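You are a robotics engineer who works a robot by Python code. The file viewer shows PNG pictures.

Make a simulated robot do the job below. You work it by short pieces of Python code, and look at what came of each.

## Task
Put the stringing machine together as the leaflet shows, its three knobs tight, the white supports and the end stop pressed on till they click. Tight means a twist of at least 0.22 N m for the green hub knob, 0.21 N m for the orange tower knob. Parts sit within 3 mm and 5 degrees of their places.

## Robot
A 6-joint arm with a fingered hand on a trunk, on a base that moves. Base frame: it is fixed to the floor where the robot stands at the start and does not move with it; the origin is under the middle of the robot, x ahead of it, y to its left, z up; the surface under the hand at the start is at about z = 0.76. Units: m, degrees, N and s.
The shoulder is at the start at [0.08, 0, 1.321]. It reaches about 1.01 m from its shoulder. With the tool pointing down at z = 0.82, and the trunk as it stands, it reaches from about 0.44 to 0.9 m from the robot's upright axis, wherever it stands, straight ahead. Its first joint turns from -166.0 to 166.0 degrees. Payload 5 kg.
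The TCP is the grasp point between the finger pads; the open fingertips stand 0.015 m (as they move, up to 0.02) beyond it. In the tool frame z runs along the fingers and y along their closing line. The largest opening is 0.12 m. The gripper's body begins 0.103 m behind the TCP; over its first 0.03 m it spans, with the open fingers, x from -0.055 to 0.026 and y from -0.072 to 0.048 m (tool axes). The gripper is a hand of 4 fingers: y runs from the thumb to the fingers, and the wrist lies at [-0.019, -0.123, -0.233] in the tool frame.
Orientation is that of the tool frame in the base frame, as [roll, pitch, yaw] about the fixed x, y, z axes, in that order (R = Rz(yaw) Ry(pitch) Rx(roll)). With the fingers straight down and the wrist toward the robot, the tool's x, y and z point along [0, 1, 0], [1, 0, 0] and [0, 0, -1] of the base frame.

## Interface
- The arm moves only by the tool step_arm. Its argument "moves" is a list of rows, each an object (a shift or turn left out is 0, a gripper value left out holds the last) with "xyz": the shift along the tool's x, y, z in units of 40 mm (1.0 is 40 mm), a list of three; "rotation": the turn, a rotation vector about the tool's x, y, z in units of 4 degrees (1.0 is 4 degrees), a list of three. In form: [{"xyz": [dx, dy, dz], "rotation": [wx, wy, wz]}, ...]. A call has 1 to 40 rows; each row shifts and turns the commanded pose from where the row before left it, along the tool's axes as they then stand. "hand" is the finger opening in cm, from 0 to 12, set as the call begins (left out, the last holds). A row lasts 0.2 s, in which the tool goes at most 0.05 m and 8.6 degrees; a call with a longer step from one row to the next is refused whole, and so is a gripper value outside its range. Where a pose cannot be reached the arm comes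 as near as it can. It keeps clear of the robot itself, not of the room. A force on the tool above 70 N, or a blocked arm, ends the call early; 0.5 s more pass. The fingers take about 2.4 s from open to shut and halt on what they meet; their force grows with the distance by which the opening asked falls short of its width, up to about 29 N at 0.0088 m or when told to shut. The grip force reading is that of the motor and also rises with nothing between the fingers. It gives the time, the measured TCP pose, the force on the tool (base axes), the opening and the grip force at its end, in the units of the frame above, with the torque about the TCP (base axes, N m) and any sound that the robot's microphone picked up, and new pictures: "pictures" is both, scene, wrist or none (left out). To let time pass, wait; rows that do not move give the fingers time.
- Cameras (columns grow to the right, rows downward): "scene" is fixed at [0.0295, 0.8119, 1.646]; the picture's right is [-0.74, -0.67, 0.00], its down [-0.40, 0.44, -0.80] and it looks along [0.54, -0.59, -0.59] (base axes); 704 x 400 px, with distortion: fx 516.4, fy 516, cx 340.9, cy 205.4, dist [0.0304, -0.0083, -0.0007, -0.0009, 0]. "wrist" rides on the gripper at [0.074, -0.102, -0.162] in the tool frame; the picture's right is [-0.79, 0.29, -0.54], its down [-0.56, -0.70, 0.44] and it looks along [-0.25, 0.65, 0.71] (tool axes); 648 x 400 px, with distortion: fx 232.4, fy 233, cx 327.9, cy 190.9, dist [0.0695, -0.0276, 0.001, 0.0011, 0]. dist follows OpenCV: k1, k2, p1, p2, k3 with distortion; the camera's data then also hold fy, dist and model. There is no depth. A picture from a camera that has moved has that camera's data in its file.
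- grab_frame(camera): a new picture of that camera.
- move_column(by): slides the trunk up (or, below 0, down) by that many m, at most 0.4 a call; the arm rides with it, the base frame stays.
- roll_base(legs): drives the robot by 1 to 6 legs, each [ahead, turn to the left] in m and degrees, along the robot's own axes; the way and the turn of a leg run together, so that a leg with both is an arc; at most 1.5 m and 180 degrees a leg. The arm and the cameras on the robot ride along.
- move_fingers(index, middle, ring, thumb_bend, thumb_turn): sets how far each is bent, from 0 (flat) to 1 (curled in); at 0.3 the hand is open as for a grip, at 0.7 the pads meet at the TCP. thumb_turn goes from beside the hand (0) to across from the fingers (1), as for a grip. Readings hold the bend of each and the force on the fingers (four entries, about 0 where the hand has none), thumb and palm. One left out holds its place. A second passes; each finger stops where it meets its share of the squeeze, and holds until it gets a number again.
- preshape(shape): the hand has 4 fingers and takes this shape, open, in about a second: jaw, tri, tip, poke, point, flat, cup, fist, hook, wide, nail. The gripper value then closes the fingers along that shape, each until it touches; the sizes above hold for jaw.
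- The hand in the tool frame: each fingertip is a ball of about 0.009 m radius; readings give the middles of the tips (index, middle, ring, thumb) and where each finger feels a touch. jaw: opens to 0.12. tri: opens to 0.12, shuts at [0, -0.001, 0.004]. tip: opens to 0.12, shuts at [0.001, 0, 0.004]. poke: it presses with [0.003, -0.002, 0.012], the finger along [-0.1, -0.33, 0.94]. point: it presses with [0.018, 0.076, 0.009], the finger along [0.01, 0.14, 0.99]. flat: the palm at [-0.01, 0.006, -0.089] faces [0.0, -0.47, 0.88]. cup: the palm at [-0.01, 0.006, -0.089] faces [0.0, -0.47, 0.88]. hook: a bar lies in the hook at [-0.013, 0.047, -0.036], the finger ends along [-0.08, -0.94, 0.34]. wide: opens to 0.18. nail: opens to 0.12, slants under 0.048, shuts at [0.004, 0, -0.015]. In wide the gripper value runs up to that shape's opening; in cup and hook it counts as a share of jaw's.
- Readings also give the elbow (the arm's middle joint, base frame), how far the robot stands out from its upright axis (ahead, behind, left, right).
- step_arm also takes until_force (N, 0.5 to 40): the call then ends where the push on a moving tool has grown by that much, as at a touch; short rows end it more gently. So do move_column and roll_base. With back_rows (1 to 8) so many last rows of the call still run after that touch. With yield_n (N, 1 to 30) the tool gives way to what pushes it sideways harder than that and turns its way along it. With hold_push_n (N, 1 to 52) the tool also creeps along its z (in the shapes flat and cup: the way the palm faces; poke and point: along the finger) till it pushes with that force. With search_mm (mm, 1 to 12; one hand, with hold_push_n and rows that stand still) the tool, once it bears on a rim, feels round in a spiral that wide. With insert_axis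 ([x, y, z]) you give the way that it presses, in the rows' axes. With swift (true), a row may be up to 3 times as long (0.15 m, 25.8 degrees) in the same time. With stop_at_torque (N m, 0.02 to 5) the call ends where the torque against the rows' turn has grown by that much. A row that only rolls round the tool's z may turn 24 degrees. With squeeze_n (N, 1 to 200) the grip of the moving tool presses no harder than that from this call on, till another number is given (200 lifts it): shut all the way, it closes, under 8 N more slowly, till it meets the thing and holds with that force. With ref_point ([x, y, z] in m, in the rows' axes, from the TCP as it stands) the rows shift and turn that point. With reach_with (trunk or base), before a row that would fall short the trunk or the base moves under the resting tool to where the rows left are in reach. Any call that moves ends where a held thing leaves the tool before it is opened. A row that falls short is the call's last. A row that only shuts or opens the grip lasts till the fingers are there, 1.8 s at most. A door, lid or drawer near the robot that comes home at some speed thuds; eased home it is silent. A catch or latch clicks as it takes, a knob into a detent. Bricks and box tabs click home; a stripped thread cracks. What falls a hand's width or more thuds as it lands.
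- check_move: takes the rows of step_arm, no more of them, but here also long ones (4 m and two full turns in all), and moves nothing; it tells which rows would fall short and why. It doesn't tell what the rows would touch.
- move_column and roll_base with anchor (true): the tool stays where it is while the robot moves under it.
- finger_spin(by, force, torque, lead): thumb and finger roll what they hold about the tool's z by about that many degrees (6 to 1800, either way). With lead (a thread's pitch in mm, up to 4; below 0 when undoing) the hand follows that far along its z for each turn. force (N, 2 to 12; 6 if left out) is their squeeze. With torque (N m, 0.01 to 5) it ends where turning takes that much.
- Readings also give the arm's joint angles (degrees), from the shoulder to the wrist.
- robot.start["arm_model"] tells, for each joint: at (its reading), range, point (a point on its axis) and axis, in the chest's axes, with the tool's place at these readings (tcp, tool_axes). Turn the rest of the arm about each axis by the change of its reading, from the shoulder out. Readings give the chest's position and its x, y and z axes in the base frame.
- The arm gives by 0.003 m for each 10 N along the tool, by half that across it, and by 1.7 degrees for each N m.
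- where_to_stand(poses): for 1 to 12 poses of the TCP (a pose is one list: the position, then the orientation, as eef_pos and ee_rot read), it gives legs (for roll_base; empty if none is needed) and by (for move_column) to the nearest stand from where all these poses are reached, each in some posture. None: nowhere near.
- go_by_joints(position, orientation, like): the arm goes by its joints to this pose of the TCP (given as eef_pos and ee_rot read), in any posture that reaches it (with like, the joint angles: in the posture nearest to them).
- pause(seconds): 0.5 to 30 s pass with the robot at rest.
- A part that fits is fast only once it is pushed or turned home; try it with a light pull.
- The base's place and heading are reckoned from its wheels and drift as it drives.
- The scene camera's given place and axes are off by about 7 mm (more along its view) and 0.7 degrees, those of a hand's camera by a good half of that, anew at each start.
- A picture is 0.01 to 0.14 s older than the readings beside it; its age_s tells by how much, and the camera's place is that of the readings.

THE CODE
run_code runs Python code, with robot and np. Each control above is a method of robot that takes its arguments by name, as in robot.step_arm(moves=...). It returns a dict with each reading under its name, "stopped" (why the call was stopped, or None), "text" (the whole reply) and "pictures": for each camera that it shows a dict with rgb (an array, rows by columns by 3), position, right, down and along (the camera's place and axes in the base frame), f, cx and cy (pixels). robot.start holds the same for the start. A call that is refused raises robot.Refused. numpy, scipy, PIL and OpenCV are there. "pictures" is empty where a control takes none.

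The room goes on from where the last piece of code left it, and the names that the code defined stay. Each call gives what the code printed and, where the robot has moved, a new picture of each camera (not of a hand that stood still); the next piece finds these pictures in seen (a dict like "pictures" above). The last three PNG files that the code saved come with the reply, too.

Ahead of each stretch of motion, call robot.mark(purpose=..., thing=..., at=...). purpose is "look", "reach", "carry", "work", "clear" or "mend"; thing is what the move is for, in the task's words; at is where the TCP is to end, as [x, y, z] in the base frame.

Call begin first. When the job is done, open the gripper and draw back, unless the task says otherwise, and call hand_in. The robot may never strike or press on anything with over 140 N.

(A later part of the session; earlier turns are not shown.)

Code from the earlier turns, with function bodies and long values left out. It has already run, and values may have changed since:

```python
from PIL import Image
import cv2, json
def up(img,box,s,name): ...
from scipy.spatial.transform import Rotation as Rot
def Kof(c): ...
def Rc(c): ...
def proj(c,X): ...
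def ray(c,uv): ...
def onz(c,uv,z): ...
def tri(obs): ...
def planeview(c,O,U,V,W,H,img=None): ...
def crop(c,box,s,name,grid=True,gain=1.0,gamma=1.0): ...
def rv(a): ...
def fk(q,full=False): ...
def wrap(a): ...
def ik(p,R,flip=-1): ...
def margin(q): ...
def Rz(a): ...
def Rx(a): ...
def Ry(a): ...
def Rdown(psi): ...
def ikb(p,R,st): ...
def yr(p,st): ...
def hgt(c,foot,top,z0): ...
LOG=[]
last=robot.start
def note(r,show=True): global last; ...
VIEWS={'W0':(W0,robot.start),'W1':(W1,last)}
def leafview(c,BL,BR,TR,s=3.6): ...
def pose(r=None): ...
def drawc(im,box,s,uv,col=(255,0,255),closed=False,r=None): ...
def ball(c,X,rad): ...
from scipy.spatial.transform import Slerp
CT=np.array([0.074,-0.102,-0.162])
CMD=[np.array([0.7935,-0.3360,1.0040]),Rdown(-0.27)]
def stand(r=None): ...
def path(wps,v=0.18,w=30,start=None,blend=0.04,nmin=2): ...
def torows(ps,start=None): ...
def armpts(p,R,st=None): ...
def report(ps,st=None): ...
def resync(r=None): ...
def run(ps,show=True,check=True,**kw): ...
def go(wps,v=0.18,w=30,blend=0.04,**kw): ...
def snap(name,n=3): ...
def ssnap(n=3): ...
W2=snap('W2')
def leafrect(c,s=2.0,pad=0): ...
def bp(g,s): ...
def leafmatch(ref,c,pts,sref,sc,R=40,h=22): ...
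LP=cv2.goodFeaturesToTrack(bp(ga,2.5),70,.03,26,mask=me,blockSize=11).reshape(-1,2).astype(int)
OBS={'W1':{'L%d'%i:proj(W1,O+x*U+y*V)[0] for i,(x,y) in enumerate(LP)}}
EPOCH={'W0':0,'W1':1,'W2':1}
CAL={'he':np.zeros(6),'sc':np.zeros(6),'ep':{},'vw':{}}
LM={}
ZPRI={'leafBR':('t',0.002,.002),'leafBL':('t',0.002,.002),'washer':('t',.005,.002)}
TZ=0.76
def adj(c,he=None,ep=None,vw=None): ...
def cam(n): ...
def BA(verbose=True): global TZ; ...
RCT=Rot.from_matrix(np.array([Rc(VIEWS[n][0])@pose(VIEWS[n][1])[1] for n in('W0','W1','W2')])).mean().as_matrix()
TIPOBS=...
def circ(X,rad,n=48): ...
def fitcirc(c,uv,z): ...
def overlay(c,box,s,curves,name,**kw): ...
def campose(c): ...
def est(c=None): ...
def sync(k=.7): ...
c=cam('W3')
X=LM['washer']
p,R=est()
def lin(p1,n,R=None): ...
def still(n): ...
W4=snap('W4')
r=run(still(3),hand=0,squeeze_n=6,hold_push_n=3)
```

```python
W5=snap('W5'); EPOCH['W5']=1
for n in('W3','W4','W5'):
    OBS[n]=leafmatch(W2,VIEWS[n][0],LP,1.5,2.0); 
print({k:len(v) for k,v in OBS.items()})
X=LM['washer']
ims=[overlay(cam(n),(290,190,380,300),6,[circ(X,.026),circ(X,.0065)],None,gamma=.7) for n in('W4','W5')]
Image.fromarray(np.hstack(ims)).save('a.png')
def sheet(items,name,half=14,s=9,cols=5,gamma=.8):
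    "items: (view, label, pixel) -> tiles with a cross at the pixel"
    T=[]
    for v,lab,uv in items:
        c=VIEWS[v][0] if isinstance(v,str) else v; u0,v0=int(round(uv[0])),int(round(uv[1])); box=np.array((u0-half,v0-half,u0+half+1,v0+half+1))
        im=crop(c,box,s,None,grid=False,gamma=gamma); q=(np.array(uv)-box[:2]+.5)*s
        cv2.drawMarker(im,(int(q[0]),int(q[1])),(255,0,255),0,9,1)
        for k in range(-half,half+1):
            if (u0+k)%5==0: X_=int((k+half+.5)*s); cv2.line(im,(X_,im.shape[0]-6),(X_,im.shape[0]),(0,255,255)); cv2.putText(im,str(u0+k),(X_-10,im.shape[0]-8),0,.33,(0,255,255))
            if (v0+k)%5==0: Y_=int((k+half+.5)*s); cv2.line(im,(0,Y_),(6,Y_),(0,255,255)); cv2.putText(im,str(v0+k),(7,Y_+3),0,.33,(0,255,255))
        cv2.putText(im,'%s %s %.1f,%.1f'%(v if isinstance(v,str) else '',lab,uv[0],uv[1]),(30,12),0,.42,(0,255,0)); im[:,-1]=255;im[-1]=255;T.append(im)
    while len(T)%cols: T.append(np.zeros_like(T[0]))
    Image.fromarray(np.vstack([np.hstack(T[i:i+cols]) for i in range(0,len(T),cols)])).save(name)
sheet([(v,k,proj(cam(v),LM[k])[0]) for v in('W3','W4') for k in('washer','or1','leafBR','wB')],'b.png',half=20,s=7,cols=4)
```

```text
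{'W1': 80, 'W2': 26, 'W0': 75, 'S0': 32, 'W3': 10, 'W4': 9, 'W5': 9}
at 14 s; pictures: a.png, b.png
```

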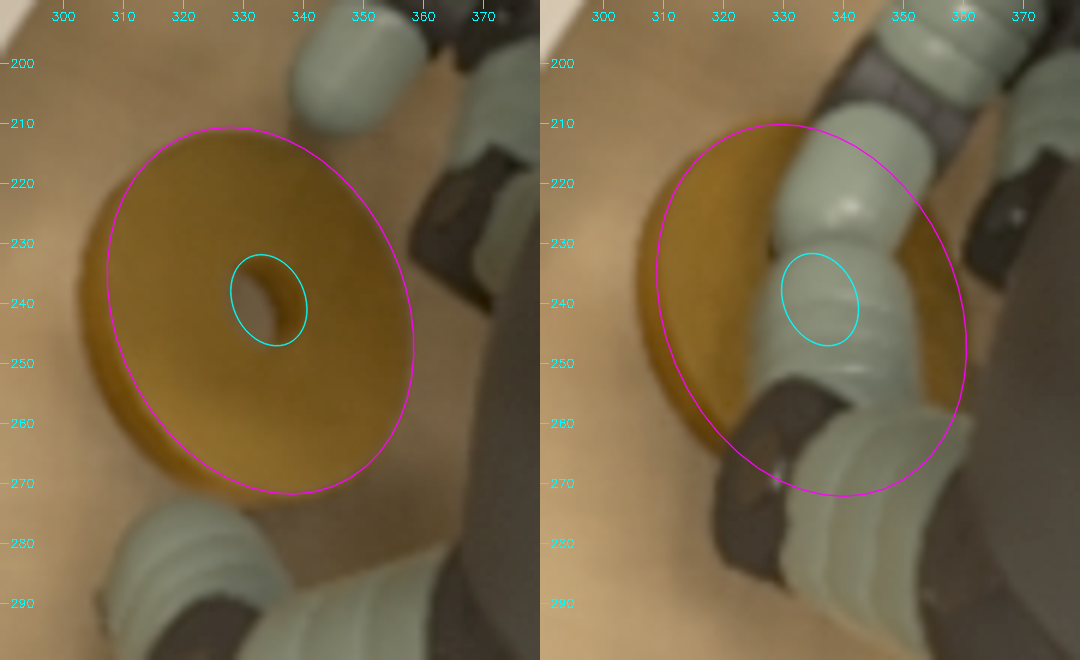

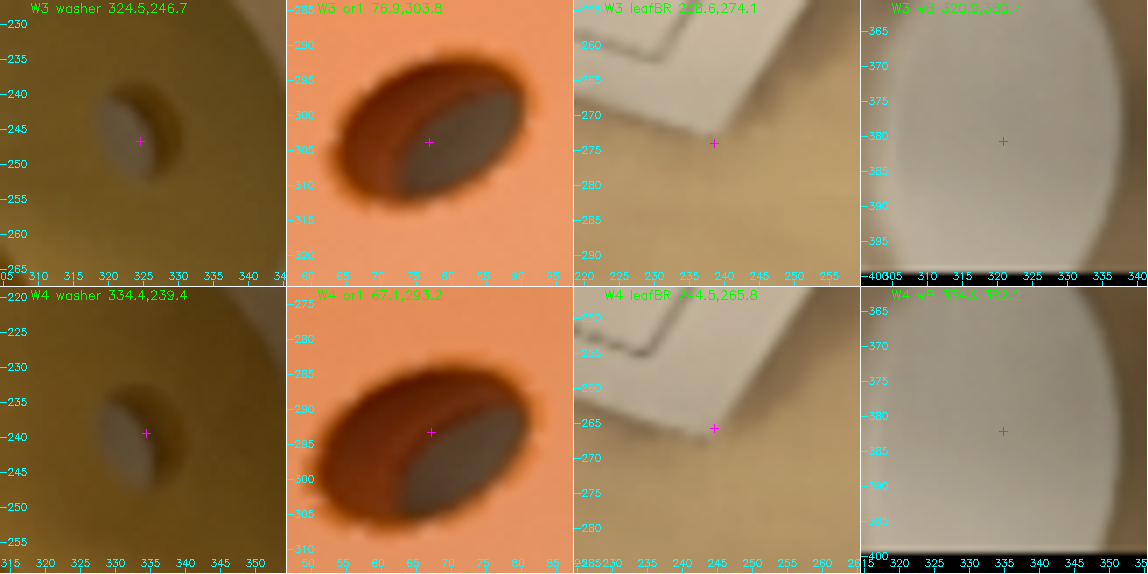

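```python
OBS['W3'].update({'washer':(324.5,245.5),'or1':(77.6,302.5),'leafBR':(239.3,273)})
OBS['W4'].update({'washer':(333.7,240.2),'or1':(66.3,295.3),'leafBR':(243.7,267)})
TIPOBS+=[('W4',(-0.0008,0.0392,-0.0038),(346.3,203.3),1.2)]
robot.mark(purpose='mend',thing='washer',at=[0.902,-0.4245,0.828])
go([((0.902,-0.4245,0.828),Rdown(-5))],v=.12,hand=3)
r=note(robot.preshape(shape='tri')); print(r['fingertips'],r['bend'])
BA(False); print(CAL['he'],TZ,LM['washer'])
```

```text
t 15.9 pos [0.9019, -0.4248, 0.8275] rot [180.0, 0.0, 84.8] F [0.0, -0.2, 0.3] T [0.02, -0.02, -0.01] w 0.03 ff 0.0 q [39.4, 29.5, 0.0, 79.6, 20.5, -78.1, -33.2] stop None
{"joints allow a turn about the tool's z of": [140.0, -60.0]}
   meas-cmd mm [-0.1 -0.3 -0.5] deg [-0.  -0.  -0.2]
t 16.8 pos [0.902, -0.4248, 0.8273] rot [-179.9, -0.1, 84.8] F [0.1, -0.2, 0.8] T [-0.03, 0.05, -0.05] w 0.1109 ff 0.1 q [39.4, 29.6, 0.0, 79.5, 20.5, -78.1, -33.2] stop None
[[0.0103, 0.0664, 0.0049], [-0.0123, 0.0619, 0.0052], [-0.0327, -0.0087, -0.0661], [0.0008, -0.0681, 0.0028]] [0.31, 0.34, 0.95, 0.33, 0.97]
[-0.004   0.0004  0.0016 -0.0027  0.0002  0.0017] 0.7618726834998724 [ 0.9034 -0.427   0.7655]
at 17 s; pictures: scene, wrist
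```

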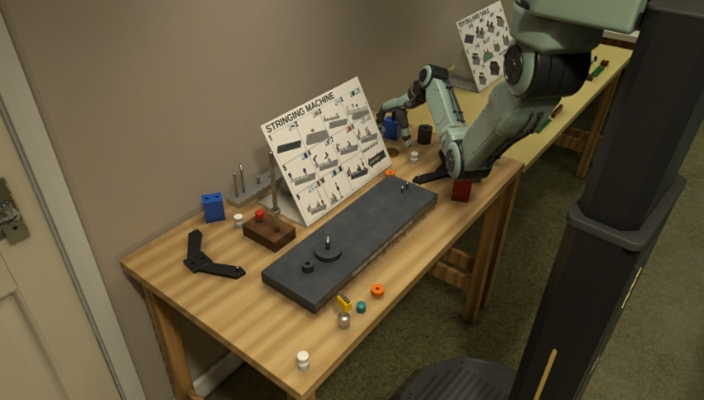

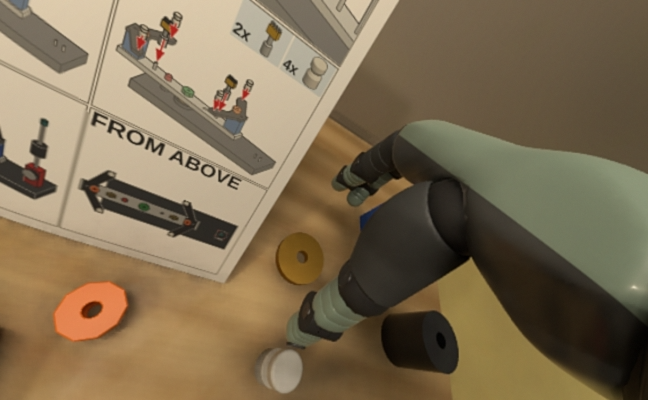

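```python
robot.mark(purpose='reach',thing='washer',at=[0.904,-0.4265,0.778])
go([((0.904,-0.4265,0.786),Rdown(-5))],v=.05,hand=6.4); print(last['fingertips'])
r=run(lin((0.904,-0.4265,0.772),6),until_force=2.5); print(r['fingertips'],r['finger forces'])
W6=snap('W6');EPOCH['W6']=1; print(est(W6)[0])
```

```text
t 18.7 pos [0.9029, -0.4276, 0.7841] rot [-179.9, -0.1, 84.8] F [-0.4, 0.1, 0.7] T [0.0, -0.03, 0.0] w 0.0639 ff 0.1 q [39.5, 28.9, 0.0, 73.5, 21.2, -71.8, -35.7] stop None
{"joints allow a turn about the tool's z of": [130.0, -50.0]}
   meas-cmd mm [-1.1 -1.1 -1.9] deg [ 0.11  0.09 -0.2 ]
[[0.0114, 0.0409, 0.005], [-0.0105, 0.0405, 0.0045], [-0.0323, -0.0077, -0.065], [0.0004, -0.0419, 0.005]]
t 20.6 pos [0.9045, -0.4269, 0.7756] rot [180.0, -0.1, 84.8] F [-0.7, 0.2, 0.5] T [-0.03, -0.02, -0.02] w 0.0643 ff 0.1 q [39.5, 28.7, 0.0, 72.0, 21.4, -70.3, -36.3] stop stopped in row 6: the force on the tool changed by as much as was asked; the commanded pose now lies on the row's line, as far along as the tool got
{'touch': [None, [-0.0169, 0.0395, 0.0152], None, None], "joints allow a turn about the tool's z of": [120.0, -50.0], 'stopped in row 6': "the force on the tool changed by as much as was asked; the commanded pose now lies on the row's line, as far along as the tool got"}
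[[0.0114, 0.0409, 0.005], [-0.0104, 0.0411, 0.0053], [-0.0323, -0.0077, -0.065], [0.0004, -0.0419, 0.005]] [0.0, 0.4, 0.0, 0.0, 0.1, 0.1]
[ 0.9039 -0.4278  0.7751]
at 21 s; pictures: scene, wrist
```

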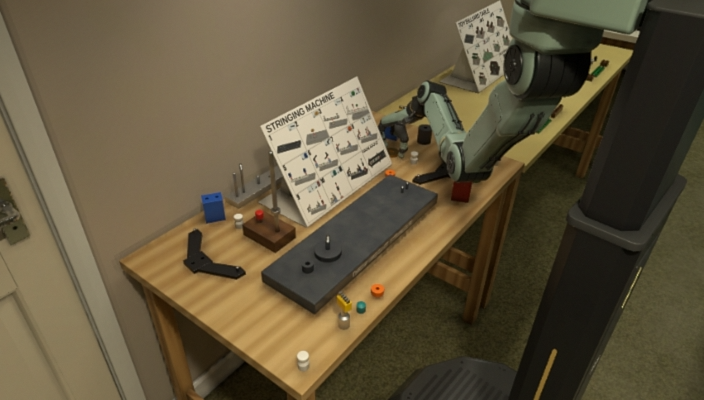

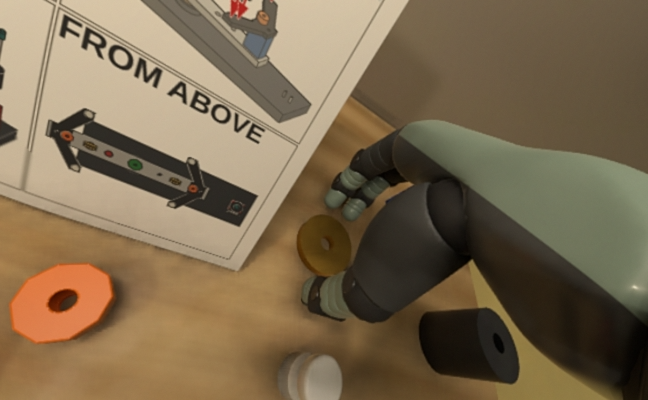

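```python
CMD[0],CMD[1]=est(W6); ZPRI['washer']=('a',.766,.0007); ZPRI['leafBR']=('a',.762,.002)
r=run(still(2),hand=4.0,squeeze_n=8,hold_push_n=2); print(r['text'])
resync()
```

```text
t 21.9 pos [0.9045, -0.4271, 0.7755] rot [-179.9, -0.1, 84.8] F [-0.5, -0.1, 3.1] T [0.02, 0.06, 0.0] w 0.0458 ff 5.0 q [39.5, 28.8, 0.0, 71.9, 21.3, -70.3, -36.3] stop None
{'mean force': [-0.45, -0.27, 1.91], 'touch': [[0.0107, 0.025, 0.0073], [-0.0067, 0.0243, 0.0072], None, [0.0014, -0.0257, 0.008]], "joints allow a turn about the tool's z of": [120.0, -50.0]}
   meas-cmd mm [0.6 0.7 0.4] deg [ 0.1   0.14 -0.03]
t: 21.9
eef_pos: [0.9045, -0.4271, 0.7755]
ee_rot: [-179.9, -0.1, 84.8]
wrist_force: [-0.5, -0.1, 3.1]
mean force: [-0.45, -0.27, 1.91]
wrist_torque: [0.02, 0.06, 0.0]
width: 0.0458
finger_force: 5.0
shape: tri
bend: [0.55, 0.56, 0.99, 0.55, 1.0]
finger forces: [1.9, 0.9, 0.0, 0.1, 4.4, 0.0]
fingertips: [[0.0118, 0.0322, 0.0039], [-0.0112, 0.0311, 0.0039], [-0.0327, -0.0083, -0.072], [-0.0001, -0.0308, 0.0024]]
touch: [[0.0107, 0.025, 0.0073], [-0.0067, 0.0243, 0.0072], -, [0.0014, -0.0257, 0.008]]
joint angles: [39.5, 28.8, 0.0, 71.9, 21.3, -70.3, -36.3]
elbow: [0.5174, -0.2173, 0.9798]
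joints allow a turn about the tool's z of: [120.0, -50.0]
trunk travel left (down, up): [-0.6, 0.24]
robot x, y, heading: [0.2632, -0.0718, -0.5]
stands out: [0.72, 0.296, 0.338, 0.422]
chest position: [0.2595, -0.0706, 1.3201]
chest axes: [[1.0, -0.0051, 0.0002], [0.0051, 1.0, 0.0], [-0.0002, 0.0, 1.0]]
at 22 s; pictures: scene, wrist
```

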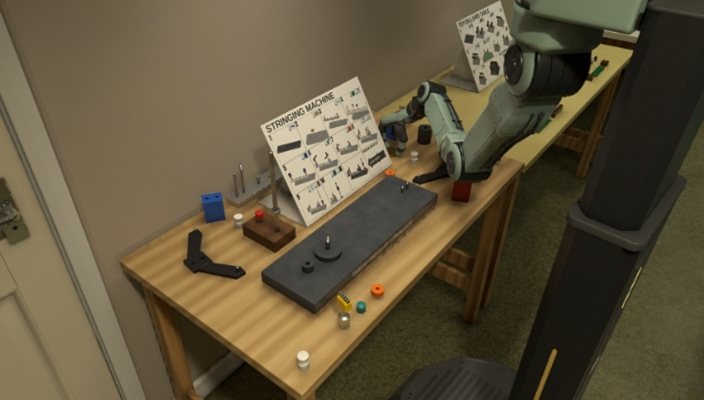

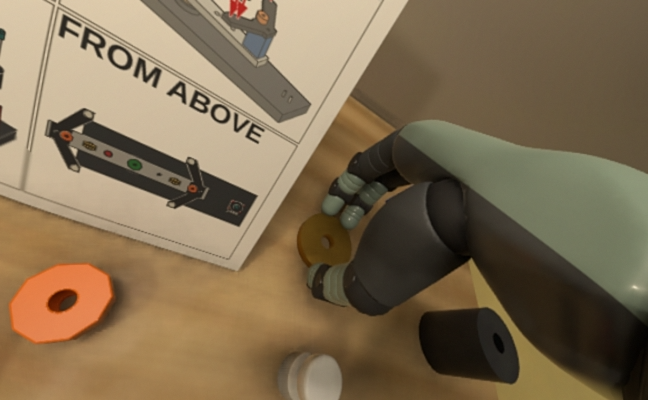

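```python
robot.mark(purpose='carry',thing='washer',at=[0.685,0.12,0.83])
r=run(lin(CMD[0]+[0,0,.024],4)); print(r['finger forces'],r.get('touch'),r['fingertips'])
W7=snap('W7');EPOCH['W7']=1
crop(W7,(270,170,400,330),6,'a.png',gamma=.7)
```

```text
t 23.0 pos [0.9032, -0.4271, 0.7853] rot [-179.9, -0.1, 84.8] F [0.0, 0.0, 0.1] T [-0.02, 0.0, 0.0] w 0.037 ff 0.1 q [39.5, 28.9, 0.0, 73.5, 21.2, -71.8, -35.7] stop stopped in row 4: the held thing left the tool; the commanded pose is now the measured one
{"joints allow a turn about the tool's z of": [130.0, -50.0], 'stopped in row 4': 'the held thing left the tool; the commanded pose is now the measured one'}
[0.1, 0.0, 0.0, 0.1, 0.0, 0.0] None [[0.0112, 0.0292, 0.0048], [-0.0107, 0.0294, 0.0052], [-0.0325, -0.0078, -0.0663], [-0.0007, -0.0304, 0.0034]]
at 23 s; pictures: scene, wrist, a.png
```

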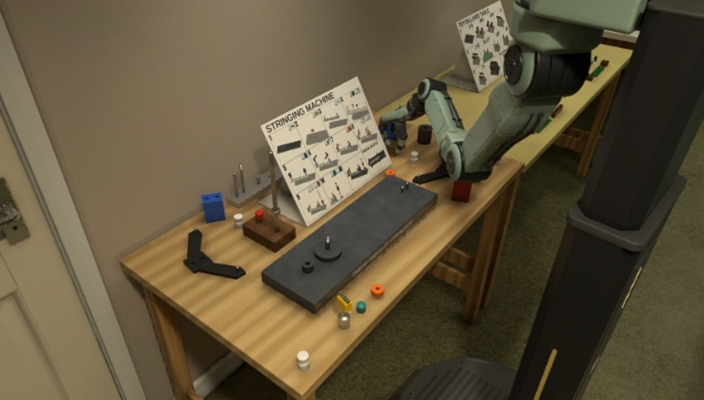

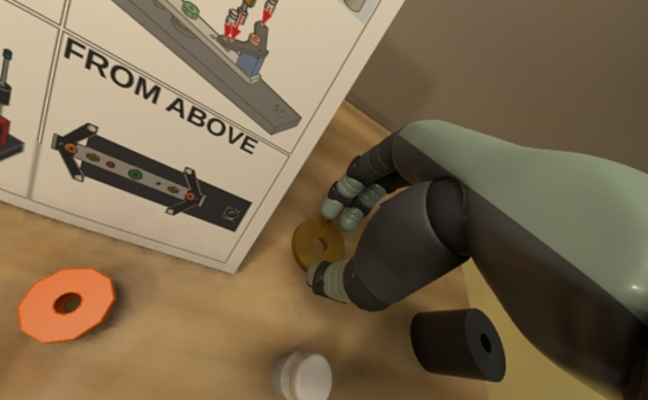

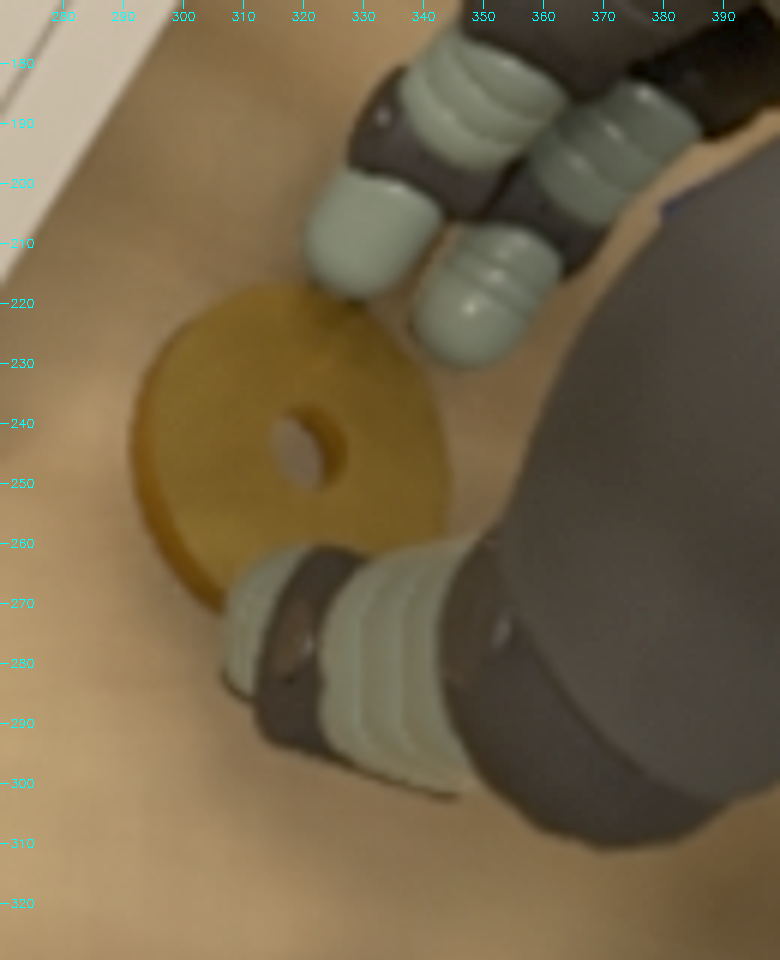

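```python
c=cam('W7'); X=onz(c,(321.1,244.2),.766); print(X, onz(cam('W4'),(333.7,240.2),.766))
CMD[0],CMD[1]=est(W7)
Rg=Rdown(-5)@Rx(-1.5); print('thumb dz',(Rg@[0,-.033,0])[2])
robot.mark(purpose='mend',thing='washer',at=[float(X[0]),float(X[1]),0.773])
go([((X[0]+.0005,X[1],0.7835),Rg)],v=.03,hand=5.6)
r=run(lin((X[0]+.0005,X[1],0.768),7),until_force=7); print(r['fingertips'],r['finger forces'])
```

```text
[ 0.9034 -0.426   0.766 ] [ 0.9024 -0.4266  0.766 ]
thumb dz -0.0008638392941598141
t 23.8 pos [0.904, -0.4261, 0.7841] rot [178.5, 0.2, 84.8] F [-0.1, 0.9, -1.1] T [0.02, 0.01, 0.01] w 0.0521 ff 0.1 q [39.6, 27.9, 0.0, 74.4, 22.0, -70.4, -36.3] stop None
{"joints allow a turn about the tool's z of": [130.0, -60.0]}
   meas-cmd mm [ 0.1 -0.1  0.6] deg [-0.2   0.02 -0.2 ]
t 25.7 pos [0.9056, -0.4263, 0.7767] rot [178.5, 0.3, 84.8] F [0.3, -0.3, 0.4] T [0.01, 0.0, -0.02] w 0.0554 ff 0.1 q [39.6, 27.9, 0.0, 73.2, 22.1, -69.3, -36.7] stop stopped in row 7: the force on the tool changed by as much as was asked; the commanded pose now lies on the row's line, as far along as the tool got
{'touch': [None, None, None, [0.0059, -0.0429, 0.0147]], "joints allow a turn about the tool's z of": [130.0, -50.0], 'stopped in row 7': "the force on the tool changed by as much as was asked; the commanded pose now lies on the row's line, as far along as the tool got"}
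[[0.0112, 0.0362, 0.0051], [-0.0108, 0.0369, 0.0046], [-0.0328, -0.0076, -0.0647], [-0.0002, -0.0386, 0.0037]] [0.1, 0.0, 0.0, 0.1, 0.6, 0.0]
at 26 s; pictures: scene, wrist
```

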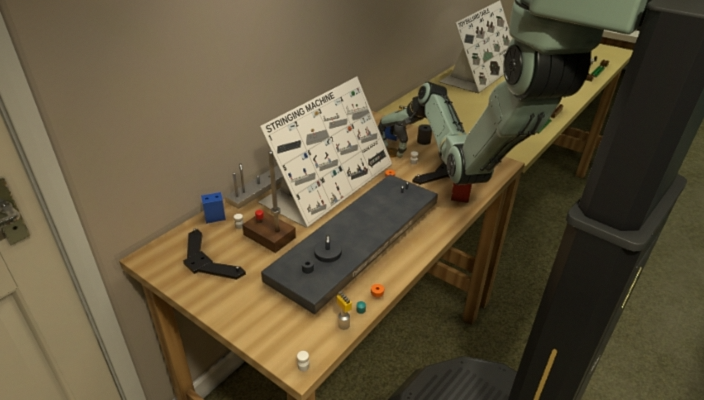

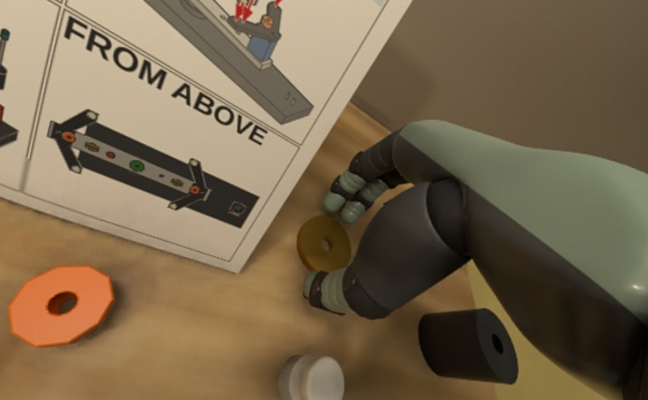

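```python
CMD[0],CMD[1]=est()
r=run(still(3),hold_push_n=5); print(r['fingertips'],r['finger forces']); resync()
r=run(still(3),hand=4.0,squeeze_n=8,hold_push_n=6); print(r['fingertips'],r['finger forces']); resync()
```

```text
t 26.6 pos [0.9052, -0.4262, 0.7765] rot [178.7, 0.3, 84.8] F [1.4, 1.3, 5.1] T [0.06, 0.2, 0.01] w 0.0554 ff 0.0 q [39.6, 27.9, 0.0, 73.1, 22.0, -69.2, -36.7] stop None
{'mean force': [0.03, -0.02, 3.96], 'touch': [None, None, None, [0.0048, -0.043, 0.0151]], "joints allow a turn about the tool's z of": [130.0, -50.0]}
   meas-cmd mm [ 0.3  0.7 -0.1] deg [0.04 0.22 0.06]
[[0.0112, 0.0362, 0.0051], [-0.0108, 0.0369, 0.0046], [-0.0328, -0.0076, -0.0647], [-0.0002, -0.0386, 0.0037]] [0.0, 0.0, 0.1, 0.0, 5.2, 0.0]
t 28.3 pos [0.9032, -0.4268, 0.7762] rot [178.7, 0.3, 84.8] F [-0.4, 0.2, 4.9] T [0.05, 0.1, -0.05] w 0.0401 ff 4.8 q [39.6, 27.8, 0.0, 73.2, 22.0, -69.3, -36.7] stop None
{'mean force': [-1.36, 0.19, 5.76], 'touch': [[0.011, 0.0212, 0.0094], [-0.0081, 0.0215, 0.0087], None, [0.002, -0.0324, 0.011]], "joints allow a turn about the tool's z of": [130.0, -50.0]}
   meas-cmd mm [-2.  -0.6 -0.3] deg [0. 0. 0.]
[[0.0123, 0.0267, 0.0046], [-0.0108, 0.0271, 0.0042], [-0.0333, -0.0066, -0.0727], [0.0001, -0.0332, 0.0042]] [3.2, 1.3, 0.0, 0.0, 6.9, 0.0]
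at 28 s; pictures: scene, wrist
```

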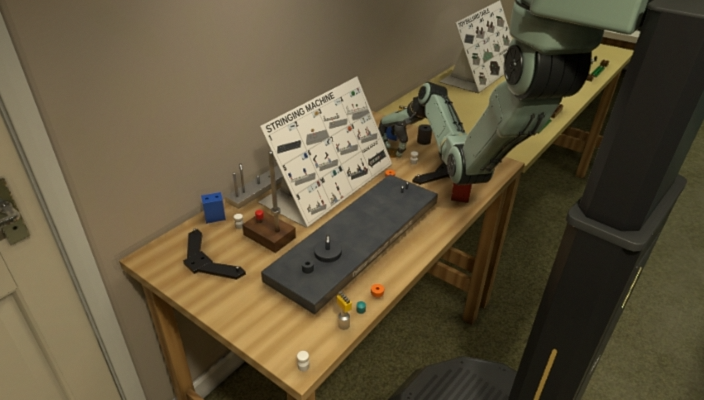

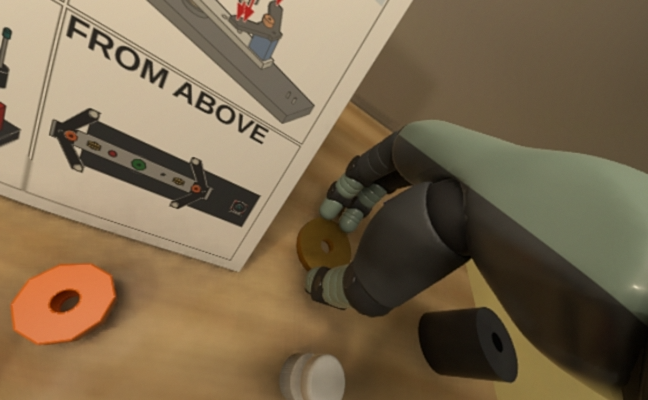

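```python
CMD[0],CMD[1]=est(); print(CMD[0])
Rg=CMD[1]@Rx(1.2)
r=run(lin(CMD[0]+[0.001,0,0.0],3,Rg),hand=5.1); print(r['fingertips'],r['finger forces'])
r=run(still(3),hold_push_n=8); print(r['fingertips'],r['finger forces']); resync()
```

```text
[ 0.904  -0.4262  0.7763]
t 30.2 pos [0.9051, -0.4268, 0.7755] rot [179.7, -0.1, 84.8] F [-0.5, 0.7, 2.3] T [0.03, 0.07, 0.05] w 0.0486 ff 0.0 q [39.3, 28.7, 0.0, 72.1, 21.2, -70.0, -36.2] stop None
{'touch': [[0.0164, 0.033, 0.0144], None, None, [0.0041, -0.0404, 0.0143]], "joints allow a turn about the tool's z of": [120.0, -50.0]}
   meas-cmd mm [ 0.1 -0.6 -0.8] deg [ 0.4  -0.1   0.01]
[[0.011, 0.0318, 0.0048], [-0.0109, 0.0317, 0.0045], [-0.0327, -0.0064, -0.0745], [-0.0003, -0.037, 0.0031]] [0.6, 0.1, 0.0, 0.1, 1.8, 0.1]
t 31.0 pos [0.9055, -0.4269, 0.7737] rot [179.6, -0.1, 84.8] F [0.8, -0.4, 7.3] T [0.09, 0.14, 0.04] w 0.0518 ff 0.0 q [39.3, 28.9, 0.0, 71.6, 21.3, -69.7, -36.3] stop None
{'mean force': [0.23, 0.59, 5.59], 'touch': [[0.0158, 0.0328, 0.0144], None, None, [0.0052, -0.0442, 0.0146]], "joints allow a turn about the tool's z of": [120.0, -50.0]}
   meas-cmd mm [ 0.5 -0.7 -2.6] deg [ 0.39 -0.19  0.01]
[[0.011, 0.0318, 0.0048], [-0.0109, 0.0317, 0.0038], [-0.0327, -0.0064, -0.0745], [0.0, -0.0393, 0.0021]] [2.3, 0.0, 0.0, 0.1, 5.0, 0.0]
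at 31 s; pictures: scene, wrist
```

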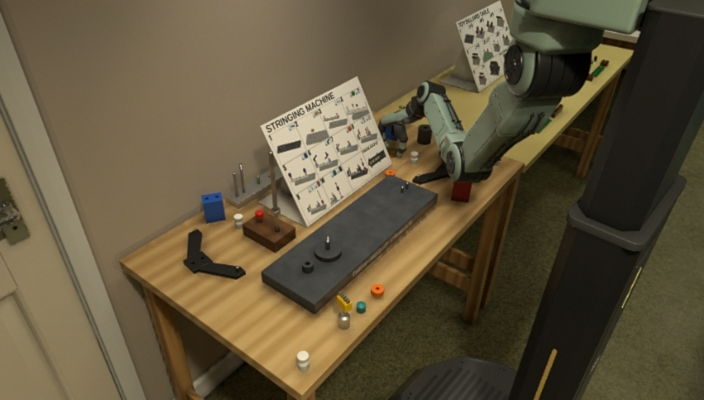

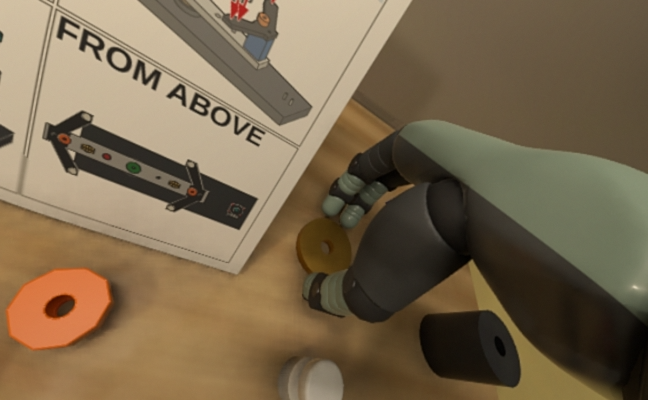

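```python
r=run(still(3),hand=3.8,squeeze_n=10,hold_push_n=8); print(r['fingertips'],r['finger forces']); resync()
```

```text
t 32.1 pos [0.9046, -0.4259, 0.7752] rot [-179.8, 0.0, 84.7] F [-2.4, 1.1, 8.1] T [0.07, 0.4, 0.0] w 0.0445 ff 9.9 q [39.3, 28.9, 0.0, 71.6, 21.1, -70.1, -36.1] stop None
{'mean force': [-1.63, 0.8, 8.27], 'touch': [[0.0105, 0.0205, 0.0071], [-0.0074, 0.0205, 0.007], None, [0.0052, -0.0399, 0.0137]], "joints allow a turn about the tool's z of": [120.0, -50.0]}
   meas-cmd mm [-0.9  1.   1.5] deg [-0.04  0.61 -0.1 ]
[[0.0103, 0.0275, 0.0051], [-0.0102, 0.028, 0.0039], [-0.0327, -0.0081, -0.0659], [0.0007, -0.0365, 0.004]] [0.8, 0.7, 0.1, 0.0, 9.3, 0.1]
at 32 s; pictures: scene, wrist
```

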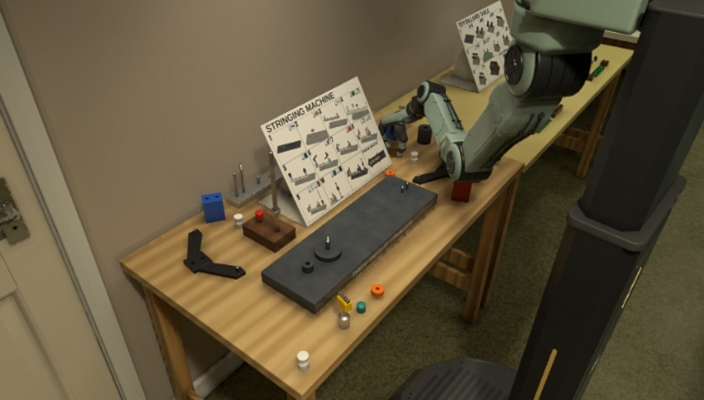

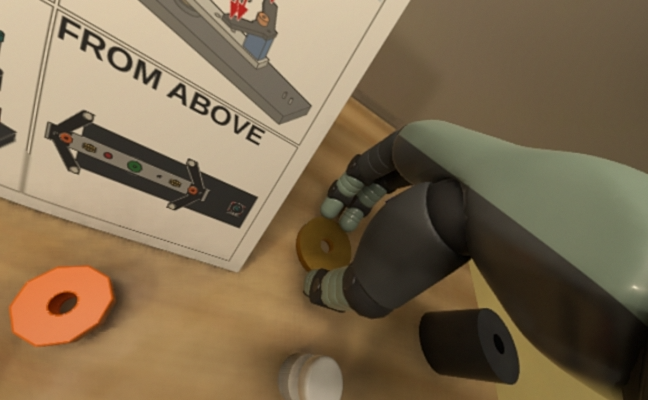

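```python
robot.mark(purpose='carry',thing='washer',at=[0.685,0.12,0.83])
p=CMD[0].copy()
r=run([(p+[0,0,dz],CMD[1]) for dz in(.001,.002,.0035,.006,.011,.018)]); print(r['finger forces'],r['fingertips'])
W8=snap('W8');EPOCH['W8']=1
crop(W8,(270,170,400,330),6,'a.png',gamma=.7)
```

```text
t 34.0 pos [0.9041, -0.4259, 0.7863] rot [179.6, -0.1, 85.3] F [-0.8, -0.8, -1.0] T [-0.03, 0.0, 0.03] w 0.0366 ff 0.0 q [39.5, 28.9, 0.0, 73.7, 21.5, -71.8, -36.0] stop stopped in row 6: the held thing left the tool; the commanded pose is now the measured one
{"joints allow a turn about the tool's z of": [130.0, -50.0], 'stopped in row 6': 'the held thing left the tool; the commanded pose is now the measured one'}
[0.0, 0.1, 0.1, 0.0, 0.0, 0.0] [[0.0124, 0.0279, 0.0047], [-0.0109, 0.0281, 0.0056], [-0.033, -0.0082, -0.0651], [0.0004, -0.0292, 0.0031]]
at 34 s; pictures: scene, wrist, a.png
```

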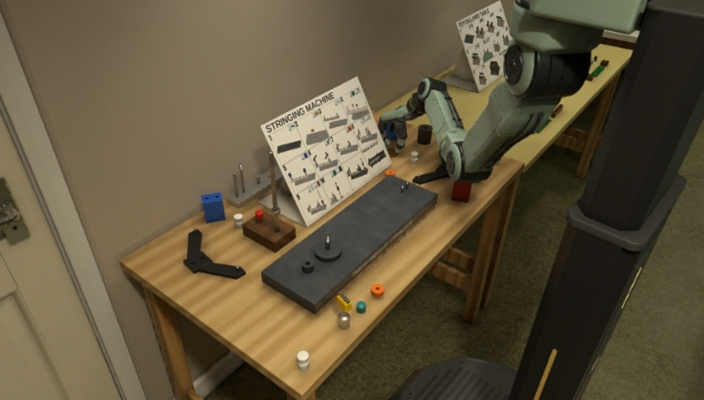

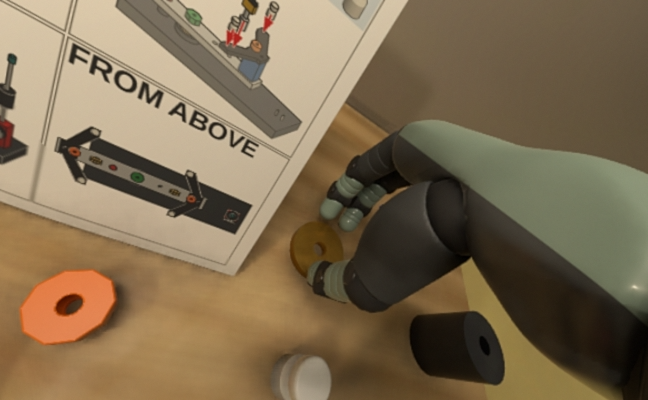

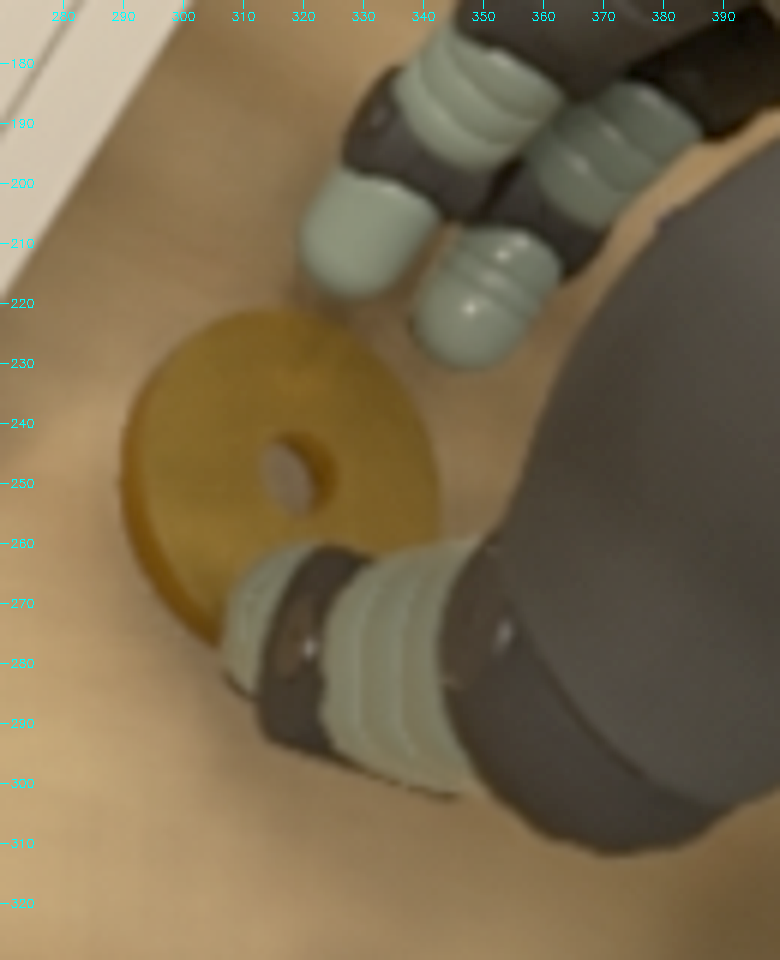

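```python
c=cam('W8'); X=onz(c,(319.3,248.3),.7675); print(X)
CMD[0],CMD[1]=est(W8)
Rg=Rdown(-5)@Rx(-.7)
robot.mark(purpose='mend',thing='washer',at=[float(X[0]),float(X[1]),0.774])
go([((X[0]+.001,X[1],0.7785),Rg)],v=.02,hand=5.4)
r=run(still(6),hold_push_n=3); print(r['fingertips'],r['finger forces']); resync()
```

```text
[ 0.9017 -0.425   0.7675]
t 36.1 pos [0.902, -0.4234, 0.7778] rot [179.5, 0.2, 84.9] F [0.3, -0.8, 0.5] T [-0.02, -0.04, -0.01] w 0.0524 ff 0.0 q [39.4, 28.0, 0.0, 73.7, 21.4, -70.7, -36.0] stop None
{"joints allow a turn about the tool's z of": [130.0, -50.0]}
   meas-cmd mm [-0.7  1.6 -0.7] deg [-0.18  0.22 -0.1 ]
t 37.7 pos [0.901, -0.4233, 0.7752] rot [179.6, 0.2, 84.9] F [0.8, -1.0, 1.6] T [0.02, 0.06, -0.04] w 0.0526 ff 0.2 q [39.4, 28.0, 0.0, 73.1, 21.4, -70.3, -36.2] stop None
{'mean force': [0.47, -0.09, 1.49], 'touch': [None, None, None, [0.0036, -0.0427, 0.0145]], "joints allow a turn about the tool's z of": [130.0, -50.0]}
   meas-cmd mm [-1.7  1.7 -3.3] deg [-0.17  0.32 -0.1 ]
[[0.012, 0.0357, 0.0042], [-0.0117, 0.0358, 0.0055], [-0.033, -0.0082, -0.0651], [0.0001, -0.0366, 0.0041]] [0.0, 0.0, 0.1, 0.0, 2.4, 0.0]
at 38 s; pictures: scene, wrist
```

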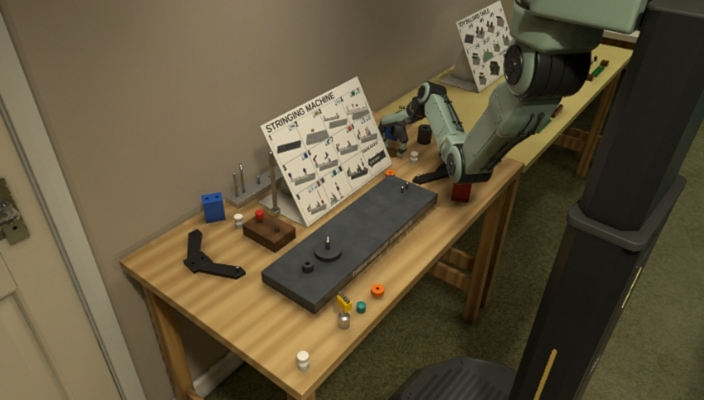

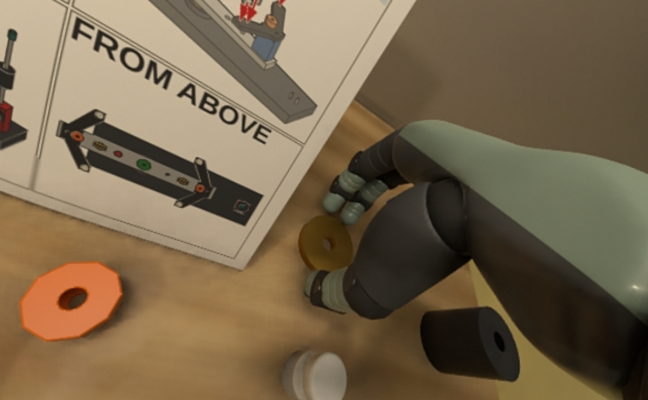

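```python
r=run(still(5),hand=0,squeeze_n=14,hold_push_n=4); print(r['fingertips'],r['finger forces']); resync()
```

```text
t 39.4 pos [0.901, -0.4235, 0.7751] rot [179.5, 0.2, 84.9] F [-1.9, -0.5, 4.5] T [-0.03, 0.01, 0.01] w 0.0433 ff 4.8 q [39.4, 28.1, 0.0, 73.0, 21.5, -70.1, -36.3] stop None
{'mean force': [-1.47, 0.08, 3.81], 'touch': [[0.0118, 0.0218, 0.0067], [-0.008, 0.0226, 0.0068], None, [0.0009, -0.0283, 0.008]], "joints allow a turn about the tool's z of": [130.0, -50.0]}
   meas-cmd mm [ 0.  -0.2 -0.1] deg [-0.01 -0.1   0.  ]
[[0.0117, 0.0293, 0.0057], [-0.0101, 0.0283, 0.0043], [-0.0331, -0.0065, -0.0716], [0.0002, -0.0332, 0.0028]] [2.3, 1.2, 0.0, 0.1, 5.5, 0.0]
at 39 s; pictures: scene, wrist
```

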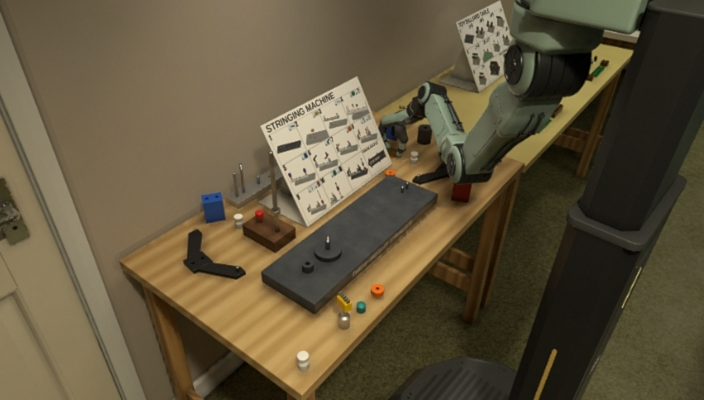

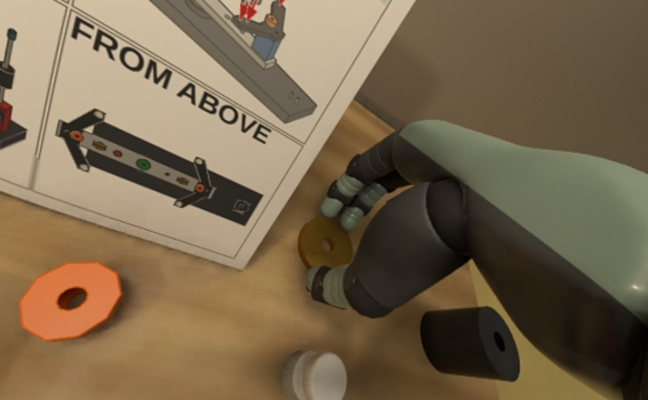

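```python
for r_ in LOG:
    if r_['shape']=='nail': print(r_['width'],r_['fingertips'][0],r_['fingertips'][3])
CMD[0],CMD[1]=est()
robot.mark(purpose='mend',thing='washer',at=[0.902,-0.425,0.766])
p=CMD[0].copy()
run([(p,CMD[1])]+path([((0.902,-0.425,0.822),Rdown(-5))],v=.1),hand=5.8)
r=note(robot.preshape(shape='nail'))
go([((0.902,-0.425,0.781),Rdown(-5))],v=.035,hand=5.1); print(last['fingertips'])
W9=snap('W9');EPOCH['W9']=1;print(sync())
crop(W9,(270,170,400,330),6,'a.png',gamma=.7)
```

```text
0.1129 [-0.0005, 0.068, 0.003] [0.0, -0.0704, 0.0017]
0.0622 [-0.0006, 0.0391, -0.003] [-0.0005, -0.0408, -0.0048]
0.0622 [-0.0006, 0.0403, -0.0033] [-0.0005, -0.0408, -0.0048]
0.0616 [-0.0008, 0.0392, -0.0038] [0.0, -0.0407, -0.0054]
0.0 [0.007, 0.005, -0.0149] [0.0018, -0.009, -0.0169]
0.03 [0.0035, 0.0234, -0.0148] [0.0029, -0.0249, -0.0154]
t 42.0 pos [0.9038, -0.4253, 0.8218] rot [179.7, -0.2, 84.7] F [0.4, 0.1, 0.4] T [0.01, -0.02, 0.03] w 0.0578 ff 0.1 q [39.5, 29.4, 0.0, 78.7, 20.9, -76.9, -33.6] stop None
{"joints allow a turn about the tool's z of": [130.0, -60.0]}
   meas-cmd mm [ 1.8 -0.3 -0.2] deg [ 0.17 -0.32 -0.3 ]
t 42.9 pos [0.9038, -0.4252, 0.8215] rot [179.7, -0.2, 84.7] F [-1.0, 0.7, -0.3] T [-0.01, -0.01, 0.04] w 0.1104 ff 0.1 q [39.5, 29.4, 0.0, 78.7, 20.9, -76.9, -33.6] stop None
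t 44.9 pos [0.903, -0.4258, 0.7805] rot [179.7, -0.1, 84.9] F [-0.1, -0.5, 0.0] T [0.02, -0.04, 0.02] w 0.0513 ff 0.1 q [39.6, 28.5, 0.0, 73.4, 21.5, -71.2, -36.0] stop None
{"joints allow a turn about the tool's z of": [130.0, -50.0]}
   meas-cmd mm [ 1.  -0.8 -0.5] deg [ 0.07 -0.31 -0.1 ]
[[0.0023, 0.0336, -0.0121], [-0.0122, -0.004, -0.0556], [-0.0328, -0.0081, -0.0656], [0.0018, -0.0361, -0.0138]]
[-0.1 -0.5 -0. ]
at 45 s; pictures: scene, wrist, a.png
```

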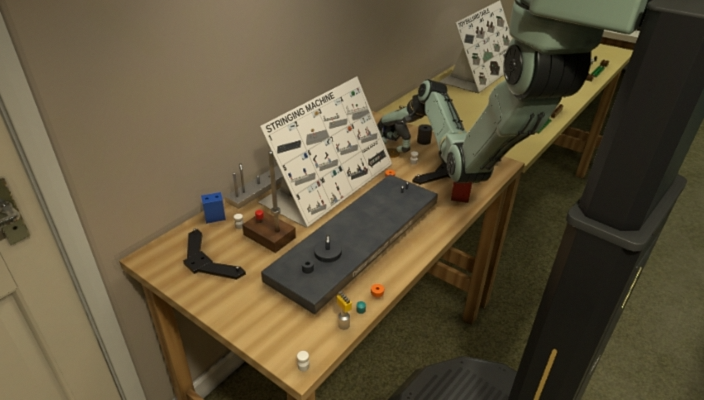

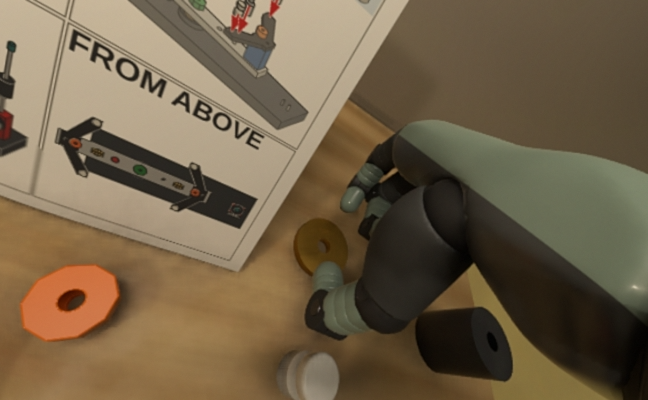

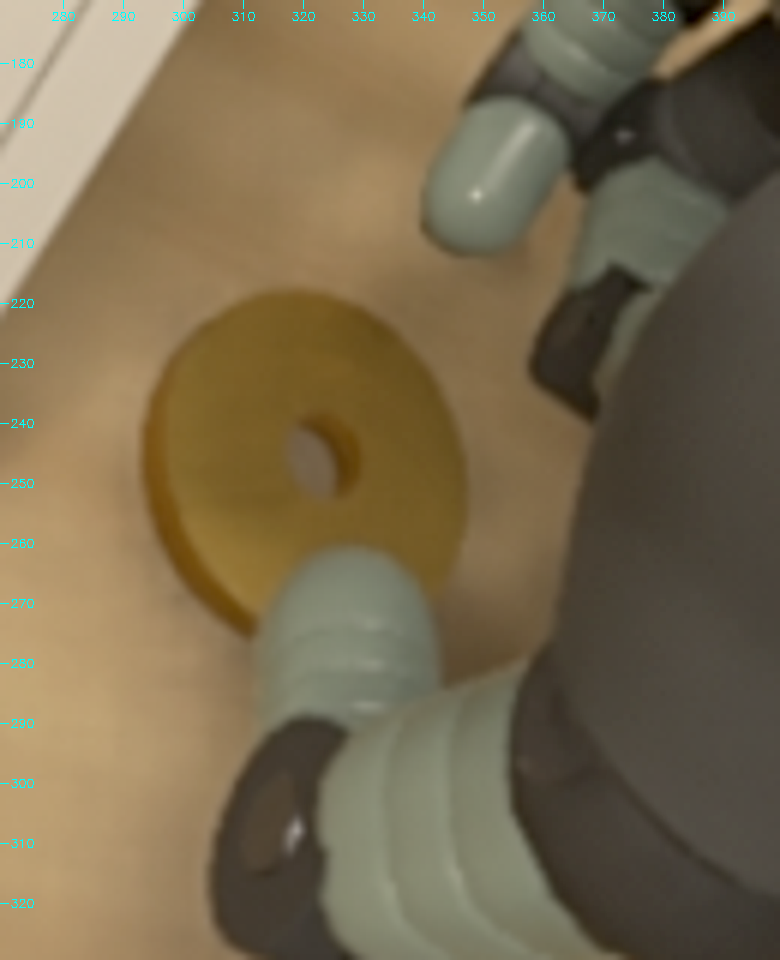

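```python
c=cam('W9'); X=onz(c,(323.4,245.4),.7675); print(X)
Rg=Rdown(-5); T=X-Rg@[.002,-.0012,0]
go([((T[0],T[1],0.772),Rg)],v=.03)
r=run(lin((T[0],T[1],0.754),8),until_force=3); print(r['fingertips'],r['finger forces'])
```

```text
[ 0.8991 -0.4249  0.7675]
t 45.9 pos [0.9006, -0.426, 0.7711] rot [-180.0, 0.0, 85.3] F [0.4, 0.6, 0.2] T [-0.02, 0.02, 0.01] w 0.0513 ff 0.0 q [39.6, 28.4, 0.0, 72.0, 21.6, -70.1, -37.0] stop None
{"joints allow a turn about the tool's z of": [120.0, -50.0]}
   meas-cmd mm [ 0.5  1.  -0.9] deg [0.  0.  0.3]
t 48.3 pos [0.9006, -0.4264, 0.7582] rot [179.9, 0.0, 85.3] F [-0.2, 0.1, 0.1] T [-0.03, -0.04, 0.02] w 0.0508 ff 0.2 q [39.7, 28.4, 0.0, 69.7, 22.1, -67.9, -38.1] stop stopped in row 8: the force on the tool changed by as much as was asked; the commanded pose now lies on the row's line, as far along as the tool got
{'touch': [[0.0063, 0.0316, -0.0021], None, None, None], "joints allow a turn about the tool's z of": [120.0, -50.0], 'stopped in row 8': "the force on the tool changed by as much as was asked; the commanded pose now lies on the row's line, as far along as the tool got"}
[[0.0018, 0.0356, -0.0132], [-0.0122, -0.004, -0.0556], [-0.0328, -0.0081, -0.0656], [0.0018, -0.0361, -0.0138]] [0.6, 0.0, 0.0, 0.0, 0.0, 0.0]
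at 48 s; pictures: scene, wrist
```

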